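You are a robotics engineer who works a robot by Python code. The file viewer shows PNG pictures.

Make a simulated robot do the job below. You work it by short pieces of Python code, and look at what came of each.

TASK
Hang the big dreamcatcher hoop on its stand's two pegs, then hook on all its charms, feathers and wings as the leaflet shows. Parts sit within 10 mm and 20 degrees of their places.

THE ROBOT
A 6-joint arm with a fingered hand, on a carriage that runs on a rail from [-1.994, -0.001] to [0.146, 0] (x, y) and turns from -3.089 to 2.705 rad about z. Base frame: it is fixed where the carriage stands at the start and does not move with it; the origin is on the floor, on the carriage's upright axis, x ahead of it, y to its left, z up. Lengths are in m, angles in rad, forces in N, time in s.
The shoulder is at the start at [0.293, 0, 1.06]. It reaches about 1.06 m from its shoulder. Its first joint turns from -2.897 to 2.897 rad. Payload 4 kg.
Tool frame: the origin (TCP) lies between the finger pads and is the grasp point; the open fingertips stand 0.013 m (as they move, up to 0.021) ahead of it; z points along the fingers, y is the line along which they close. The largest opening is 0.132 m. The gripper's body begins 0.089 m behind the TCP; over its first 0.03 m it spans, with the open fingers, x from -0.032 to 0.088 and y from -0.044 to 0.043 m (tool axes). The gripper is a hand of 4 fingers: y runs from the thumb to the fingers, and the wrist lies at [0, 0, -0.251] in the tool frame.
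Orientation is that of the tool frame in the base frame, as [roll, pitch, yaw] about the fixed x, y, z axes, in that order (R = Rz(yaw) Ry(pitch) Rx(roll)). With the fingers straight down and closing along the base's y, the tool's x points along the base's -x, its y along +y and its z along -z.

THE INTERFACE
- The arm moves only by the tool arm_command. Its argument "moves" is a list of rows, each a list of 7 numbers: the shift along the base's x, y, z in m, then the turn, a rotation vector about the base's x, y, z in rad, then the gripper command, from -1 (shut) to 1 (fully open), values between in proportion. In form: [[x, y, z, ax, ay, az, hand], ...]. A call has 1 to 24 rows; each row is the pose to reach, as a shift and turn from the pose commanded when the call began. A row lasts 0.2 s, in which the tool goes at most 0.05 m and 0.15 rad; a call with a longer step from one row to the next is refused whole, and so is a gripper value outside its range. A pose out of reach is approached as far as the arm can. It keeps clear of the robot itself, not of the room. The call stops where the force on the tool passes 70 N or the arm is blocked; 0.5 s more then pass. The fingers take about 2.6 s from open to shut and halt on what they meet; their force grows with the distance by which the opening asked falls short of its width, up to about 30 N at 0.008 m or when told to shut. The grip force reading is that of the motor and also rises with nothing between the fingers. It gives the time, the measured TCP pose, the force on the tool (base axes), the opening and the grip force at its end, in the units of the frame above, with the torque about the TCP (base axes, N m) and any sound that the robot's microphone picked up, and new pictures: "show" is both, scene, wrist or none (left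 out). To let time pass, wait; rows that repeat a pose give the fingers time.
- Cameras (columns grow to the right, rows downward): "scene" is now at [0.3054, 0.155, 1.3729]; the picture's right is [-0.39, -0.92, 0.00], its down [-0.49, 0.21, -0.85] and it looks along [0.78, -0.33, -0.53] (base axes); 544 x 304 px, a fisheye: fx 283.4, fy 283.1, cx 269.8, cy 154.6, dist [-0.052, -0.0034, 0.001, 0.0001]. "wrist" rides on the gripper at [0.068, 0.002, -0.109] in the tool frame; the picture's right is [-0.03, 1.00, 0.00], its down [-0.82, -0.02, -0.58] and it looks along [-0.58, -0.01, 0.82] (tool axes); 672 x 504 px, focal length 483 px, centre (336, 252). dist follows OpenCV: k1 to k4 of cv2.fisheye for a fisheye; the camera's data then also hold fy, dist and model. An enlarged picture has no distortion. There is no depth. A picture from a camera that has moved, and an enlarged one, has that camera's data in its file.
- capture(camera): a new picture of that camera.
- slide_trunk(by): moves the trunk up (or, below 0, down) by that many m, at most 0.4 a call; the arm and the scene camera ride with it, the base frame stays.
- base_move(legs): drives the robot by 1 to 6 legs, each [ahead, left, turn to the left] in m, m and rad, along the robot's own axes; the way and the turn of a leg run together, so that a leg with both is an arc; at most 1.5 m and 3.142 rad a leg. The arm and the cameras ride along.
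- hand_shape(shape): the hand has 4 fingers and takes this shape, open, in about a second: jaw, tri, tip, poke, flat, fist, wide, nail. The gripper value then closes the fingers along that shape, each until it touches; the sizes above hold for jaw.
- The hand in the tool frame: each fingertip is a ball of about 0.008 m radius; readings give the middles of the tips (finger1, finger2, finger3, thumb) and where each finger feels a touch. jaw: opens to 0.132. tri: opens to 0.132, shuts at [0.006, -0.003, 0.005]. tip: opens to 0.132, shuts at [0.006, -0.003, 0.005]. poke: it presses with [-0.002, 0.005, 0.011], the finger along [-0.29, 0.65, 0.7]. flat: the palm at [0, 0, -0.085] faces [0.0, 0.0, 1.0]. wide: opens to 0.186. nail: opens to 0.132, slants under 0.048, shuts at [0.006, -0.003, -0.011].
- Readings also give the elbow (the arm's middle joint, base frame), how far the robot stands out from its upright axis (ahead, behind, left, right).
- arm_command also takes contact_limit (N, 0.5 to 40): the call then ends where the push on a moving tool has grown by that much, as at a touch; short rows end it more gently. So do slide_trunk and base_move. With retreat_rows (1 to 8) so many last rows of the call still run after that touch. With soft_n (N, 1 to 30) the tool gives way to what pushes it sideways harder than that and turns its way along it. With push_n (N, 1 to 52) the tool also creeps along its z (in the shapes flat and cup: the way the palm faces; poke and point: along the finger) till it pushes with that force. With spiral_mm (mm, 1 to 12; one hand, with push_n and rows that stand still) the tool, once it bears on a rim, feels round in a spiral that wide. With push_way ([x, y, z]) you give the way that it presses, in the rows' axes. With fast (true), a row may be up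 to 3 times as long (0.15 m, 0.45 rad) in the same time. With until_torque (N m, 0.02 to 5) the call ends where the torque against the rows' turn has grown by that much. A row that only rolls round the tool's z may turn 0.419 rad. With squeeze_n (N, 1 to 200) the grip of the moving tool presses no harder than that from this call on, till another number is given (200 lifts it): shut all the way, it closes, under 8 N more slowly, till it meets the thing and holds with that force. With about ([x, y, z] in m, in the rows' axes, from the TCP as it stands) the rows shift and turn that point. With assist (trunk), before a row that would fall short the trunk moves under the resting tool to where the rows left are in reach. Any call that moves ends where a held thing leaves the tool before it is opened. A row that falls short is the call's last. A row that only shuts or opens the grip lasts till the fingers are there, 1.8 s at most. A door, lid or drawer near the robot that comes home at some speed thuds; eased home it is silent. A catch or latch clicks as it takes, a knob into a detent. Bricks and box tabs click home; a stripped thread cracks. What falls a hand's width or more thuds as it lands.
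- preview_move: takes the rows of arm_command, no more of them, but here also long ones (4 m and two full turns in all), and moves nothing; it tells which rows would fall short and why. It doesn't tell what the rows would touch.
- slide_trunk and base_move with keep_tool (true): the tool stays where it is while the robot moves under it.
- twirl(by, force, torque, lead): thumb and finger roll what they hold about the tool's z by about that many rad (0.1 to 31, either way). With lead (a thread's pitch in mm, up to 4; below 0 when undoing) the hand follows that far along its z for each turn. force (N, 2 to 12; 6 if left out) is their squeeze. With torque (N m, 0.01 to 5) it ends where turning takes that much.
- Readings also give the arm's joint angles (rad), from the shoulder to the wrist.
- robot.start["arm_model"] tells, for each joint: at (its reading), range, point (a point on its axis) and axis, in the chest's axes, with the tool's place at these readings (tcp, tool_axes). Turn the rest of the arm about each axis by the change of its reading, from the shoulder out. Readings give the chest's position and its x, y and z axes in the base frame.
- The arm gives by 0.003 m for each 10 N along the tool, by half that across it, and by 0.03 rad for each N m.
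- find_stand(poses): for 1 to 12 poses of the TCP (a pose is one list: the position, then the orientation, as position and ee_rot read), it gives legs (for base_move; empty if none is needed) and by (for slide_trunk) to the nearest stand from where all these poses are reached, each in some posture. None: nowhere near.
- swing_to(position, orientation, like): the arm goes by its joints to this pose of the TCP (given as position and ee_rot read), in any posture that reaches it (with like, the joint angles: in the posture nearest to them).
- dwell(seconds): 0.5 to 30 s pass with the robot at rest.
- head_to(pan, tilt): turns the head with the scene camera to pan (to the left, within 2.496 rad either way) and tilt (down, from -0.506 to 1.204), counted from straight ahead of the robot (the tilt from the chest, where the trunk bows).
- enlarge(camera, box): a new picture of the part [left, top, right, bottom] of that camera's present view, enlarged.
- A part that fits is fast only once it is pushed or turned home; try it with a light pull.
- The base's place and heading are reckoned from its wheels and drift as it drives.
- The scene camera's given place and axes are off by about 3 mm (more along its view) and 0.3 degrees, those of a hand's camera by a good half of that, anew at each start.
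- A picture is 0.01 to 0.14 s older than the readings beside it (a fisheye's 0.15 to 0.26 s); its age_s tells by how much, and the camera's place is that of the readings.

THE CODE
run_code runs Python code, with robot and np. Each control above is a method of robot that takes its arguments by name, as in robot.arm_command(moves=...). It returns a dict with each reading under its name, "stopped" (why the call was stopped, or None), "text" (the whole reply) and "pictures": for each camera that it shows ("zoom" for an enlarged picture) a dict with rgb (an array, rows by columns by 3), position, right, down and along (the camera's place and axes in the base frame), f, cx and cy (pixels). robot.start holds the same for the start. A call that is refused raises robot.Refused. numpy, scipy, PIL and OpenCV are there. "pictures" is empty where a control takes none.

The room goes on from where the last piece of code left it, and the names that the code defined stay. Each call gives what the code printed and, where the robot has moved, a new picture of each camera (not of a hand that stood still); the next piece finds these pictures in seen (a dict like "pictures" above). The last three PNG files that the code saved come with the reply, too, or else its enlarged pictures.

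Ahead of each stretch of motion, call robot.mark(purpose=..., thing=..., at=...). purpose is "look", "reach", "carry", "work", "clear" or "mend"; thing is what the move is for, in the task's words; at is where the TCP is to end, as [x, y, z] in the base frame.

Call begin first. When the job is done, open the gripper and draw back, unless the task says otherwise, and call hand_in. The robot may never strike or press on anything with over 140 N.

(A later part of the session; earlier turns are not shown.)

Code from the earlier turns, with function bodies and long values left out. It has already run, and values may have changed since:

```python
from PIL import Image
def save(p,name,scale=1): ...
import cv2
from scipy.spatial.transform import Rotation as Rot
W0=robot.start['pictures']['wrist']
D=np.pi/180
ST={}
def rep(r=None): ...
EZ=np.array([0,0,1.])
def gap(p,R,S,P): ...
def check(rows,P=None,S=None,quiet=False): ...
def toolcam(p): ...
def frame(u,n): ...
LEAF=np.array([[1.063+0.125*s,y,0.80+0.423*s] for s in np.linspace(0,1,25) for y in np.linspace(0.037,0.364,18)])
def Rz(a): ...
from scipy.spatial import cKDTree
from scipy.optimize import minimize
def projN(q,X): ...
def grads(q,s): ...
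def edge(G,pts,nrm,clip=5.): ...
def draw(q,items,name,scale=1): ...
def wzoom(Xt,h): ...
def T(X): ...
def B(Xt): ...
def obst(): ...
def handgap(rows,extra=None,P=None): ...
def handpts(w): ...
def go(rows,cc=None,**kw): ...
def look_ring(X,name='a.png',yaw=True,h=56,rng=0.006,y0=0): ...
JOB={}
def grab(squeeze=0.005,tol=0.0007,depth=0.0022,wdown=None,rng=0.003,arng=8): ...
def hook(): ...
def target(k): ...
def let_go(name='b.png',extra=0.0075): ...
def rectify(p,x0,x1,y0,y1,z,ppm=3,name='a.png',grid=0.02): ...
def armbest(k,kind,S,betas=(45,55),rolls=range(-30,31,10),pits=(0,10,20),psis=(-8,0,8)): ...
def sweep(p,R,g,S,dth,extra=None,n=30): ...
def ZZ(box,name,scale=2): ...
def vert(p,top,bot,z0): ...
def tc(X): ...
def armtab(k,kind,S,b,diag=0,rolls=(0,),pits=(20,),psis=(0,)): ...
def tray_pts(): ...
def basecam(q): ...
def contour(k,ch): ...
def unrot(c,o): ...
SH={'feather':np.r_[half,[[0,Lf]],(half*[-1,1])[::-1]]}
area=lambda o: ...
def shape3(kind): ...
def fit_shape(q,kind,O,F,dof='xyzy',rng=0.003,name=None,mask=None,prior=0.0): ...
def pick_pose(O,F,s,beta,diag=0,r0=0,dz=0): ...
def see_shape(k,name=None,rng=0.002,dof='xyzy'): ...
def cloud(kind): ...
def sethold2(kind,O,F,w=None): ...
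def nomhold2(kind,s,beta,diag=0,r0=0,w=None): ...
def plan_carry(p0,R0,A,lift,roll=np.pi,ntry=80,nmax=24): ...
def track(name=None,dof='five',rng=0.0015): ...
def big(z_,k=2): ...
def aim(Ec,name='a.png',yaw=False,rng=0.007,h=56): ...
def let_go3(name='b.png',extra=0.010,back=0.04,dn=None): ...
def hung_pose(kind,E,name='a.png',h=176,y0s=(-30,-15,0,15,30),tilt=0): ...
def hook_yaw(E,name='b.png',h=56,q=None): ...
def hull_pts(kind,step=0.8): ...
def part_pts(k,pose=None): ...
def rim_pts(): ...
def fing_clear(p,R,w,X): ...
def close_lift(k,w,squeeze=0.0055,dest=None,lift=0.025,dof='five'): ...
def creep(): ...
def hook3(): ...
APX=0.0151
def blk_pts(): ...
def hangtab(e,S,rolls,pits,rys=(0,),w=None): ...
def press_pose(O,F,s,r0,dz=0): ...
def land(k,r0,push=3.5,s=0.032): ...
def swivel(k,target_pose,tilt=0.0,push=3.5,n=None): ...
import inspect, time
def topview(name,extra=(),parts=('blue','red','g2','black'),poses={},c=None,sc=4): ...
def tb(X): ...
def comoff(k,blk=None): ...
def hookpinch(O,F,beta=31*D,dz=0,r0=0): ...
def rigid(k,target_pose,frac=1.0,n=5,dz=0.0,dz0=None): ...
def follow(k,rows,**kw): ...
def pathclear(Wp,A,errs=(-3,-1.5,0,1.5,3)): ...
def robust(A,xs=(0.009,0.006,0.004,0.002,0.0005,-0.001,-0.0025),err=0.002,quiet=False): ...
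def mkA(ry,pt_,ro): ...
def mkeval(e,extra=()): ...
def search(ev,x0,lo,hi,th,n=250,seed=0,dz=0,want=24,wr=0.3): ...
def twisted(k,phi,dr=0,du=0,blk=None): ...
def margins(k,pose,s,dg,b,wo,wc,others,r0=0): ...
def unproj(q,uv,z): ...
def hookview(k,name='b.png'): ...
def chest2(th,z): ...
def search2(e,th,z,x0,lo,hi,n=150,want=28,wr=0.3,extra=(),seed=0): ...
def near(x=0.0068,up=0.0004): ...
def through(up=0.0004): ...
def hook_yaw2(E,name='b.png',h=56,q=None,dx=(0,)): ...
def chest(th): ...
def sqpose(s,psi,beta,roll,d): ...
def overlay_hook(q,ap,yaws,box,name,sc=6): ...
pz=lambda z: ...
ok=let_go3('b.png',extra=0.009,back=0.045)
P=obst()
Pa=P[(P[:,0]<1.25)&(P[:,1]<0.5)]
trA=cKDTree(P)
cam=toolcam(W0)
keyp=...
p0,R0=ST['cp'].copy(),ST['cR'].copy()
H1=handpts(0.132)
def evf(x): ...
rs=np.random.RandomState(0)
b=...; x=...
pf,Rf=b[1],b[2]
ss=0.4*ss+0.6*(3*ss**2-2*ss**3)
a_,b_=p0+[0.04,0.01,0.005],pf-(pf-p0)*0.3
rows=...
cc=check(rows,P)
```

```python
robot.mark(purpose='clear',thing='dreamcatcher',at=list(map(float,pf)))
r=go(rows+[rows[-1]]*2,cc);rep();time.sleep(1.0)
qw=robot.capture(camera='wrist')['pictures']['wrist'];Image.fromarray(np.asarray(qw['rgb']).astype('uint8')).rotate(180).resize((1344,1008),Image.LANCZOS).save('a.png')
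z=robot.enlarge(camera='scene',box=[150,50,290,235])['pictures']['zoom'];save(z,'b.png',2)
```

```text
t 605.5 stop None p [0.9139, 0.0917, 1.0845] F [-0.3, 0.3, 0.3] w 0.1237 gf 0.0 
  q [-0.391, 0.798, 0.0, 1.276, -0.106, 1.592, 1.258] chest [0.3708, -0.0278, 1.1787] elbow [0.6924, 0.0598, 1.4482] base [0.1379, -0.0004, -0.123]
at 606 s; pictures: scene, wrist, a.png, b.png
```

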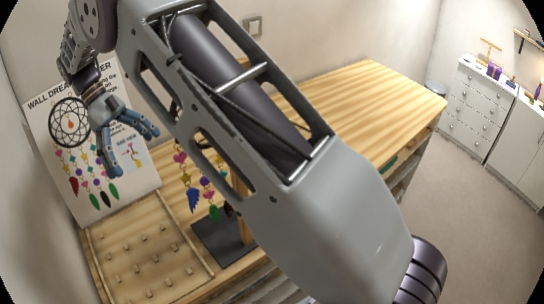

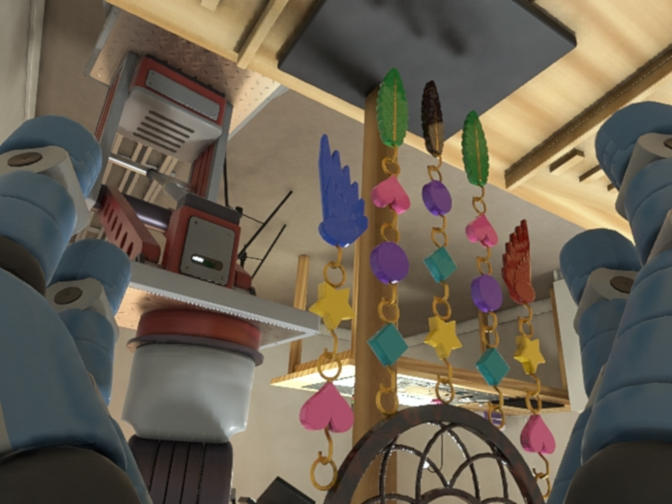

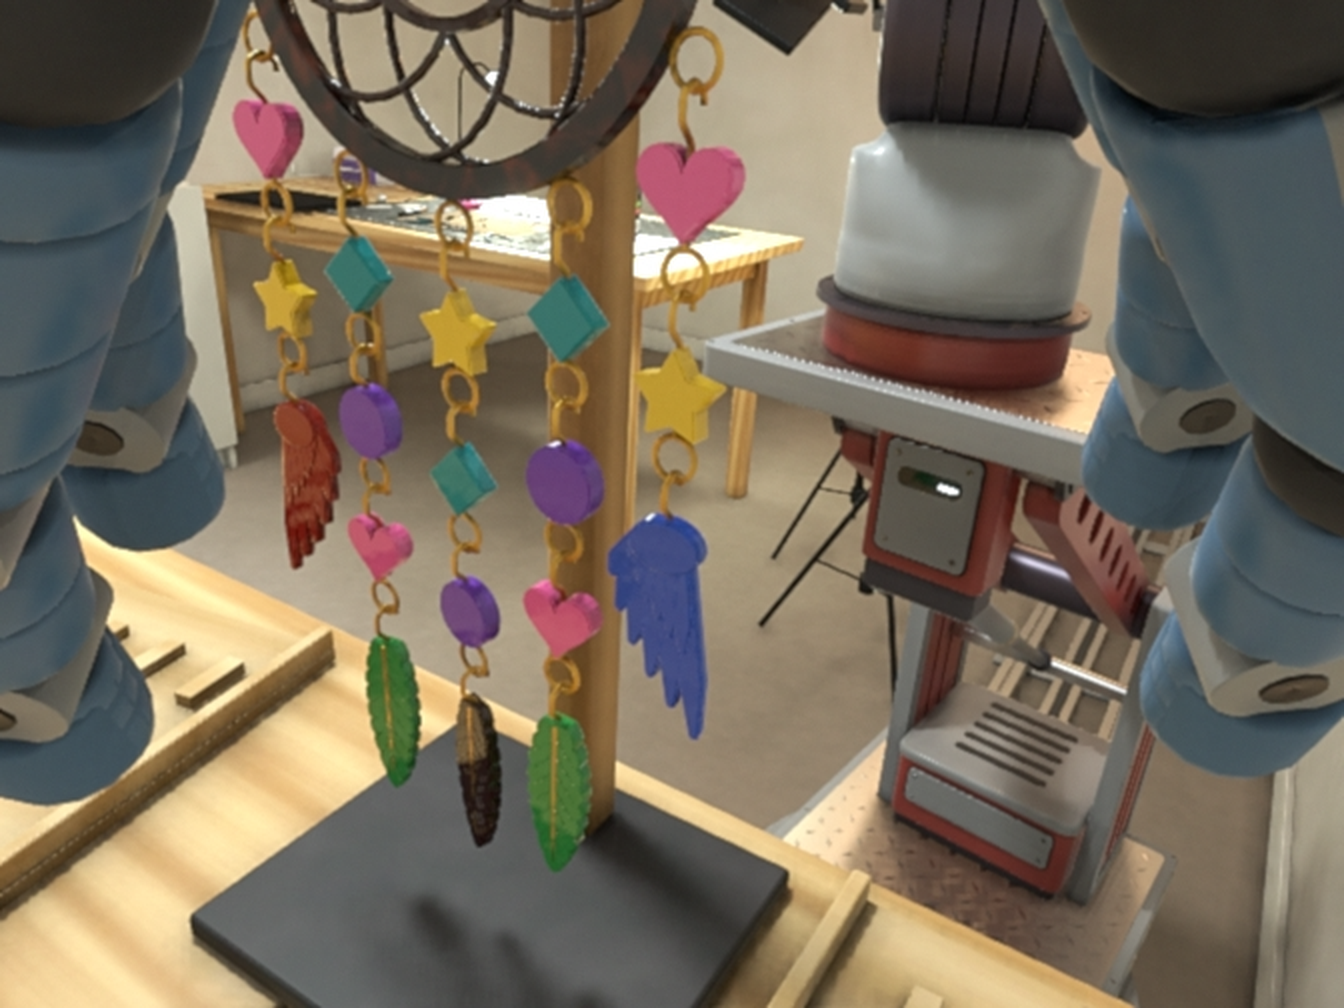

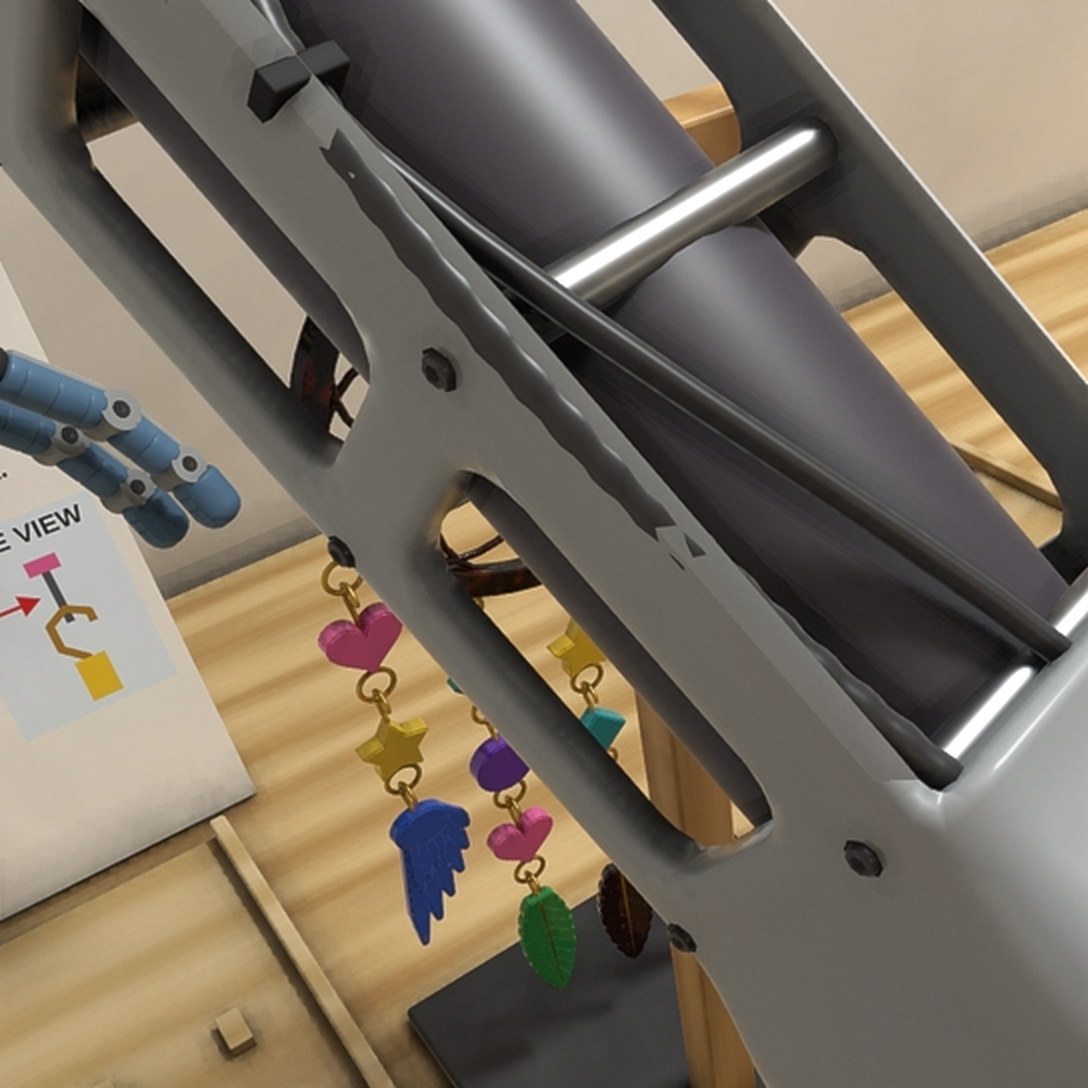

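```python
def yawscan(kind,E,name=None,h=72,tilt=0):
    O=np.array(E)+[0,0,-0.0044-APX];q=wzoom(T(O+[0,0,-0.03]),h);res=[]
    for y0 in (-24,-16,-8,0,8,16):
        F=frame(EZ,[np.cos(y0*D),np.sin(y0*D),0]);res.append(fit_shape(q,kind,T(O),ST['cR'].T@F,'full',0.0045,None,prior=0.00005))
    for o in sorted(res,key=lambda o:-o[3])[:3]:
        Fb=ST['cR']@o[1];print('  ',kind,B(o[0]),'yaw %.1f pitch %.1f roll %.1f score %.2f'%(np.arctan2(Fb[1,2],Fb[0,2])/D,np.arcsin(-Fb[0,1])/D,np.arcsin(-Fb[1,1])/D,o[3]))
    o=max(res,key=lambda o:o[3]);fit_shape(q,kind,o[0],o[1],'full',0.0001,name);return q
for nm,kind,E in (('red','red',[0.79,-0.147,1.044]),('g1','feather',[0.79,-0.108,0.954]),('black','feather',[0.79,-0.064,0.9425]),('g2','feather',[0.79,-0.021,0.9535]),('blue','blue',[0.79,0.019,1.043])):
    print(nm);yawscan(kind,E,'a.png' if nm=='black' else None)
for box,n in (([300,130,460,250],'b.png'),([420,140,580,260],'c.png')):
    z=robot.enlarge(camera='wrist',box=box)['pictures']['zoom'];Image.fromarray(np.asarray(z['rgb']).astype('uint8')).rotate(180).resize((1008,756),Image.LANCZOS).save(n)
```

```text
red
   red [ 0.7932 -0.1451  1.0255] yaw -0.2 pitch -0.4 roll 0.9 score 0.61
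   red [ 0.7927 -0.1452  1.0256] yaw 5.5 pitch -1.0 roll 1.1 score 0.59
   red [ 0.7972 -0.1407  1.0271] yaw -7.2 pitch -0.5 roll -0.2 score 0.53
g1
   feather [ 0.79   -0.1073  0.9362] yaw 15.6 pitch 2.6 roll 2.2 score 0.80
   feather [ 0.79   -0.1072  0.9362] yaw 15.5 pitch 2.6 roll 2.2 score 0.80
   feather [ 0.7833 -0.1183  0.9253] yaw 2.2 pitch 1.7 roll 2.1 score 0.70
black
   feather [ 0.7911 -0.0595  0.9285] yaw -4.2 pitch 2.9 roll 2.3 score 0.67
   feather [ 0.7898 -0.0609  0.9272] yaw -3.7 pitch 2.8 roll 2.5 score 0.67
   feather [ 0.7897 -0.0609  0.9272] yaw -3.7 pitch 2.8 roll 2.5 score 0.67
g2
   feather [ 0.7913 -0.0202  0.9378] yaw 11.6 pitch 1.4 roll -0.9 score 0.79
   feather [ 0.7913 -0.0203  0.9377] yaw 11.6 pitch 1.4 roll -0.9 score 0.79
   feather [ 0.7857 -0.027   0.9285] yaw -2.1 pitch 0.7 roll -0.2 score 0.71
blue
   blue [0.7908 0.02   1.0266] yaw 10.4 pitch 1.1 roll -0.8 score 0.78
   blue [0.7908 0.02   1.0266] yaw 10.4 pitch 1.1 roll -0.8 score 0.78
   blue [0.7908 0.02   1.0265] yaw 10.4 pitch 1.1 roll -0.8 score 0.78
at 606 s; pictures: a.png, b.png, c.png
```

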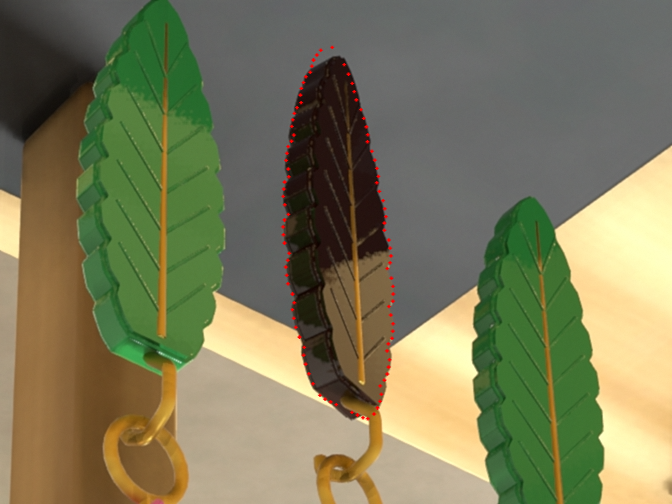

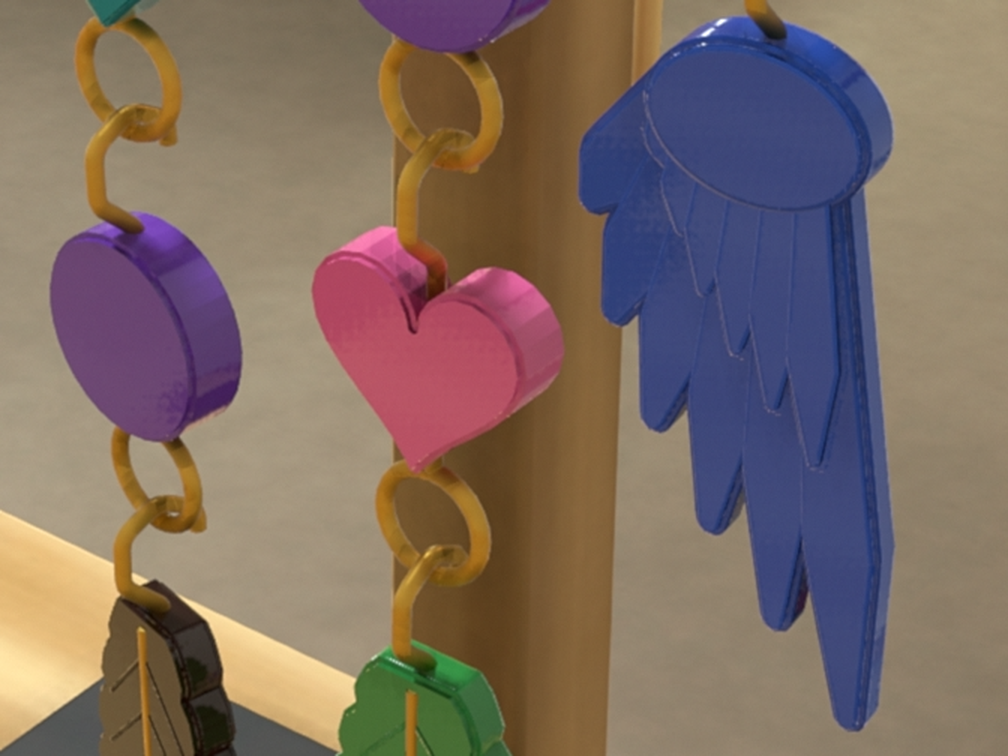

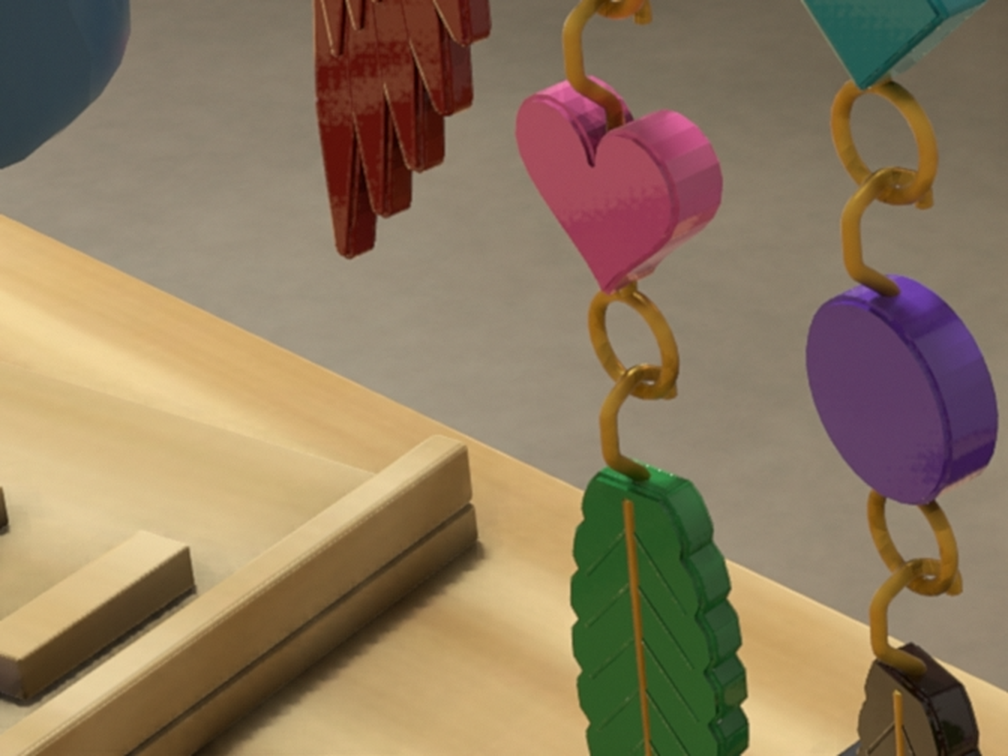

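```python
O=np.array([0.79,-0.064,0.9425-0.0044-APX]);q=basecam(wzoom(T(O+[0,0,-0.03]),72))
for nm,E,meas in (('g2',[0.79,-0.021,0.9535],118),('black',[0.79,-0.064,0.9425],78),('g1',[0.79,-0.108,0.954],104)):
    o=np.array(E)+[0,0,-0.0044-APX];out=[]
    for a in range(-24,17,2):
        F=frame(EZ,[np.cos(a*D),np.sin(a*D),0]);uv=projN(q,o+shape3('feather')@F.T)[0];ax=projN(q,[o+F[:,2]*0.003,o+F[:,2]*0.003-EZ*0.07])[0];t=(ax[1]-ax[0])/np.linalg.norm(ax[1]-ax[0]);d=uv@np.array([t[1],-t[0]]);out.append((a,d.max()-d.min()))
    out=np.array(out);print(nm,'yaw from width %.1f'%np.interp(meas,out[:,1],out[:,0]),'px/deg %.1f'%np.gradient(out[:,1],out[:,0]).mean())
q2=basecam(wzoom(T(O+[0,0,-0.028]),48));items=[]
for a,col in ((-13,(0,255,255)),(-20,(255,0,0))):
    F=frame(EZ,[np.cos(a*D),np.sin(a*D),0]);items.append((projN(q2,O+shape3('feather')[::2]@F.T)[0],col))
im=np.clip((np.asarray(q2['rgb'])/255.)**0.6*255,0,255);q2b=dict(q2,rgb=im);draw(q2b,items,'a.png',1.5)
z=robot.enlarge(camera='wrist',box=[290,330,570,504])['pictures']['zoom'];Image.fromarray(np.asarray(z['rgb']).astype('uint8')).rotate(180).resize((1008,756),Image.LANCZOS).save('b.png')
```

```text
g2 yaw from width -6.7 px/deg 1.9
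black yaw from width -15.9 px/deg 2.0
g1 yaw from width 1.8 px/deg 2.1
at 606 s; pictures: a.png, b.png
```

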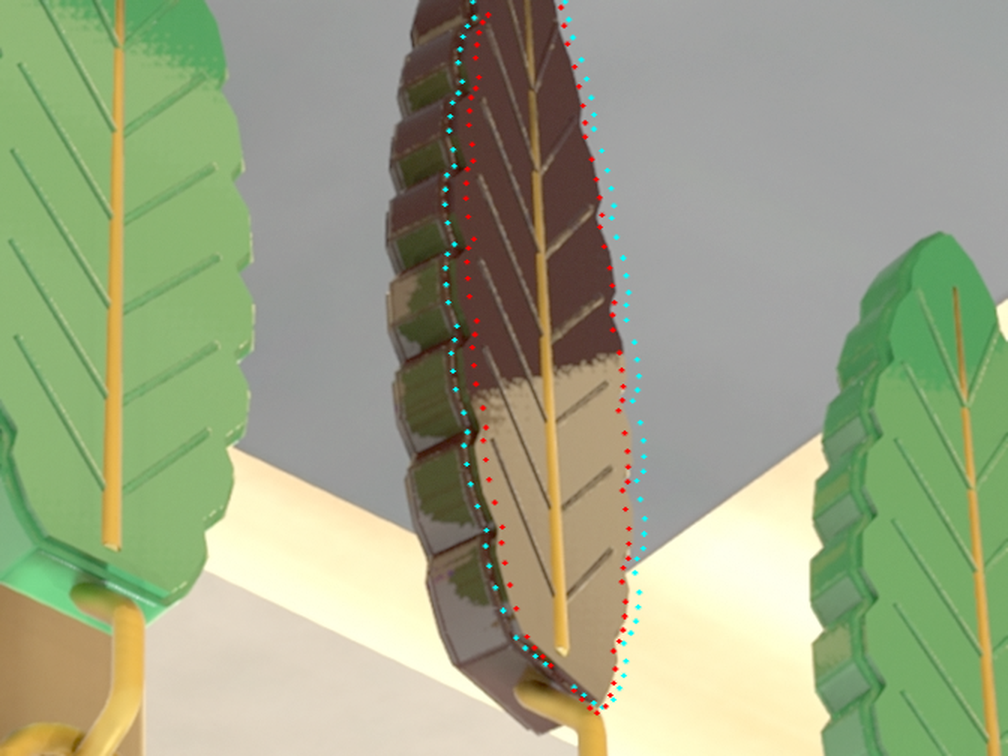

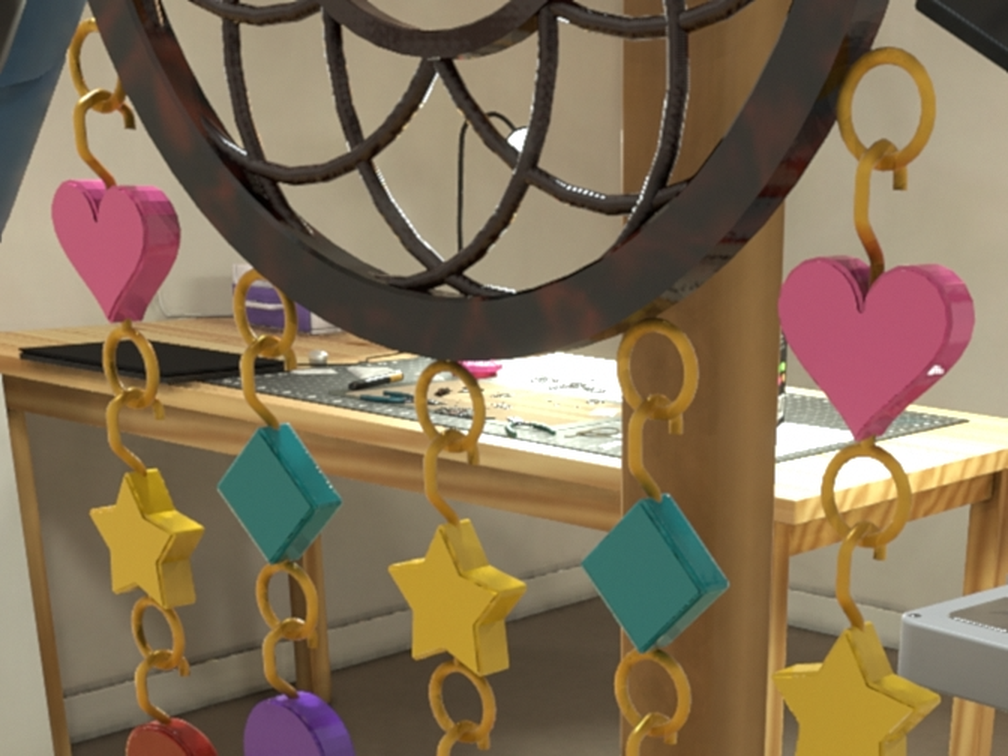

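```python
def silfit(E,yaws,Ts,name=None):
    O=np.array(E)+[0,0,-0.0044-APX];q=basecam(wzoom(T(O+[0,0,-0.035]),64));o=SH['feather']*1e-3;k=(o[:,1]>0.006)&(o[:,1]<0.064);tn=(np.roll(o,-1,0)-np.roll(o,1,0))[k];o=o[k]
    px=q['f']/np.linalg.norm(O-q['position'])*0.001;Gs=[grads(q,s) for s in (0.5*px,1.2)];out=[]
    def pts(x,a,Tt):
        F=frame(EZ,[np.cos(a*D),np.sin(a*D),0])@Rz(x[2]*D);M=np.c_[o[:,0],-o[:,1],np.where(o[:,0]>0,-Tt/2,Tt/2)*1e-3];X=O+np.array([0,x[0],x[1]])*1e-3+M@F.T
        uv=projN(q,X)[0];t=projN(q,X+np.c_[tn[:,0],-tn[:,1],0*tn[:,0]]@F.T*0.1)[0]-uv;t/=np.linalg.norm(t,axis=1)[:,None];return uv,np.c_[t[:,1],-t[:,0]]
    for a in yaws:
        for Tt in Ts:
            sc=lambda x,G:-edge(G,*pts(x,a,Tt),6.).mean()
            x=np.array(min((sc((i,j,r_),Gs[0]),(i,j,r_)) for i in np.arange(-3,3.1,0.75) for j in (-2,0,2) for r_ in (-2,0,2))[1],float)
            for G in Gs: r_=minimize(sc,x,args=(G,),method='Nelder-Mead',options=dict(initial_simplex=np.r_[[x],x+np.diag([0.3,0.6,0.5])],xatol=0.02));x=r_.x
            out.append((-r_.fun,a,Tt,x))
    for Tt in Ts:
        b=max([v for v in out if v[2]==Tt],key=lambda v:v[0]);print('  T',Tt,'yaw',b[1],'score %.2f'%b[0],b[3].round(1))
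    b=max(out,key=lambda v:v[0])
    if name: draw(q,[(pts(b[3],b[1],b[2])[0][::2],(255,0,0))],name)
for nm,E,yw,f in (('g2',[0.79,-0.021,0.9535],range(-8,13,1),'a.png'),('g1',[0.79,-0.108,0.954],range(-4,15,1),'b.png'),('black',[0.79,-0.064,0.9425],range(-24,-5,1),'c.png')):
    print(nm);silfit(E,yw,(4.5,5.2,6.0),f)
```

```text
g2
  T 4.5 yaw 2 score 0.94 [-2.6 -1.6 -0.8]
  T 5.2 yaw 0 score 0.95 [-2.5 -1.6 -0.8]
  T 6.0 yaw -3 score 0.94 [-2.5 -1.5 -0.9]
g1
  T 4.5 yaw 5 score 0.94 [-2.3 -2.9  0.1]
  T 5.2 yaw 3 score 0.96 [-2.3 -2.8  0.1]
  T 6.0 yaw 0 score 0.95 [-2.3 -2.8  0.1]
black
  T 4.5 yaw -14 score 0.90 [-0.2 -0.   0.8]
  T 5.2 yaw -16 score 0.90 [-0.1  0.   0.7]
  T 6.0 yaw -19 score 0.85 [-0.1  0.1  0.6]
at 606 s; pictures: a.png, b.png, c.png
```

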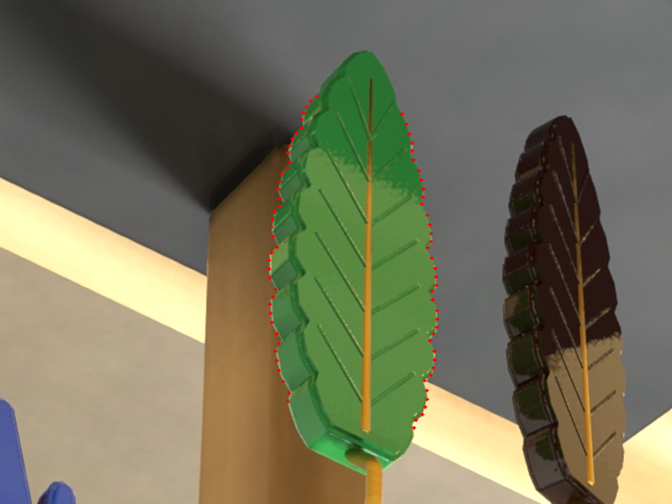

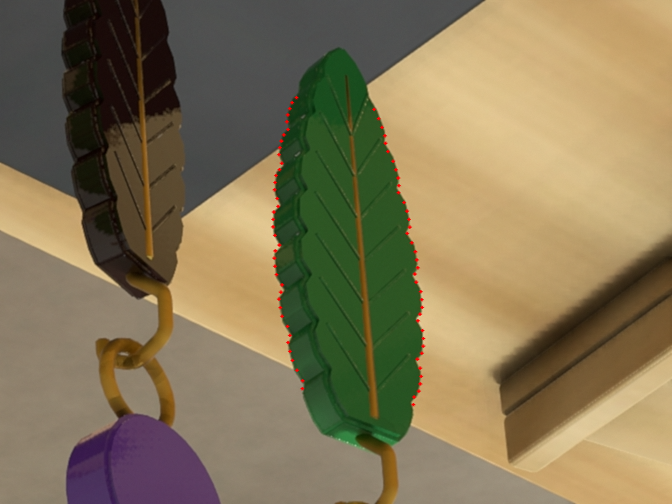

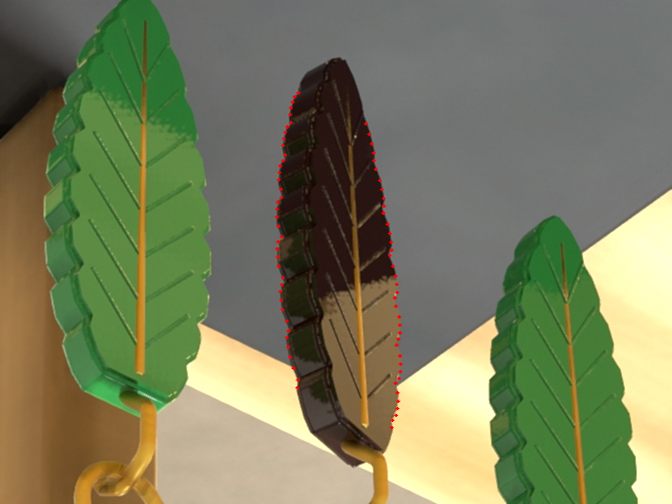

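```python
qw=toolcam(robot.capture(camera='wrist')['pictures']['wrist'])
def edgeyaw(a,b,z=0.812):
    a,b=np.array(a,float),np.array(b,float);g=cv2.GaussianBlur(np.asarray(qw['rgb']).astype('float32').mean(2),(0,0),0.7);t=(b-a)/np.linalg.norm(b-a);n=np.array([t[1],-t[0]]);P_=[]
    for s in np.linspace(0,1,25):
        c=a+(b-a)*s;d=np.arange(-4,4.01,0.1);X=c+np.outer(d,n);v=cv2.remap(g,(X[:,0]-.5).astype('float32')[None],(X[:,1]-.5).astype('float32')[None],cv2.INTER_CUBIC)[0];dv=np.abs(np.gradient(v));k=dv>0.5*dv.max();P_.append(unproj(qw,c+n*np.average(d[k],weights=dv[k]),z))
    P_=np.array(P_)[:,:2];m=P_.mean(0);u=np.linalg.svd(P_-m)[2][0];print('edge at',m.round(4),'direction %.1f deg'%(np.arctan2(u[1],u[0])/D%180),'rms %.2f mm'%(np.std((P_-m)@[u[1],-u[0]])*1e3))
edgeyaw((455,126),(570,48));edgeyaw((285,68),(360,106));edgeyaw((282,56),(320,5));edgeyaw((540,5),(572,33))
save(qw,'a.png',1.5)
```

```text
edge at [ 0.7951 -0.1619] direction 176.6 deg rms 2.25 mm
edge at [ 0.6915 -0.015 ] direction 90.2 deg rms 0.14 mm
edge at [0.74  0.033] direction 177.1 deg rms 0.90 mm
edge at [ 0.8674 -0.1263] direction 90.5 deg rms 0.15 mm
at 606 s; pictures: a.png
```

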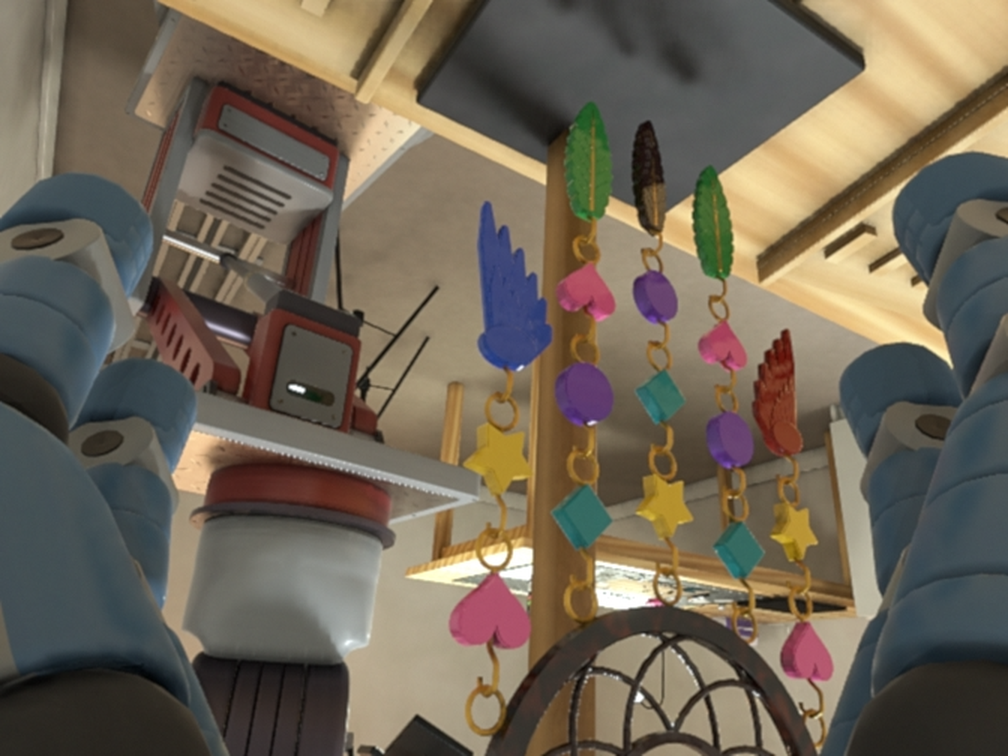

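Request:
hand_in()

```text
Handed in.
```

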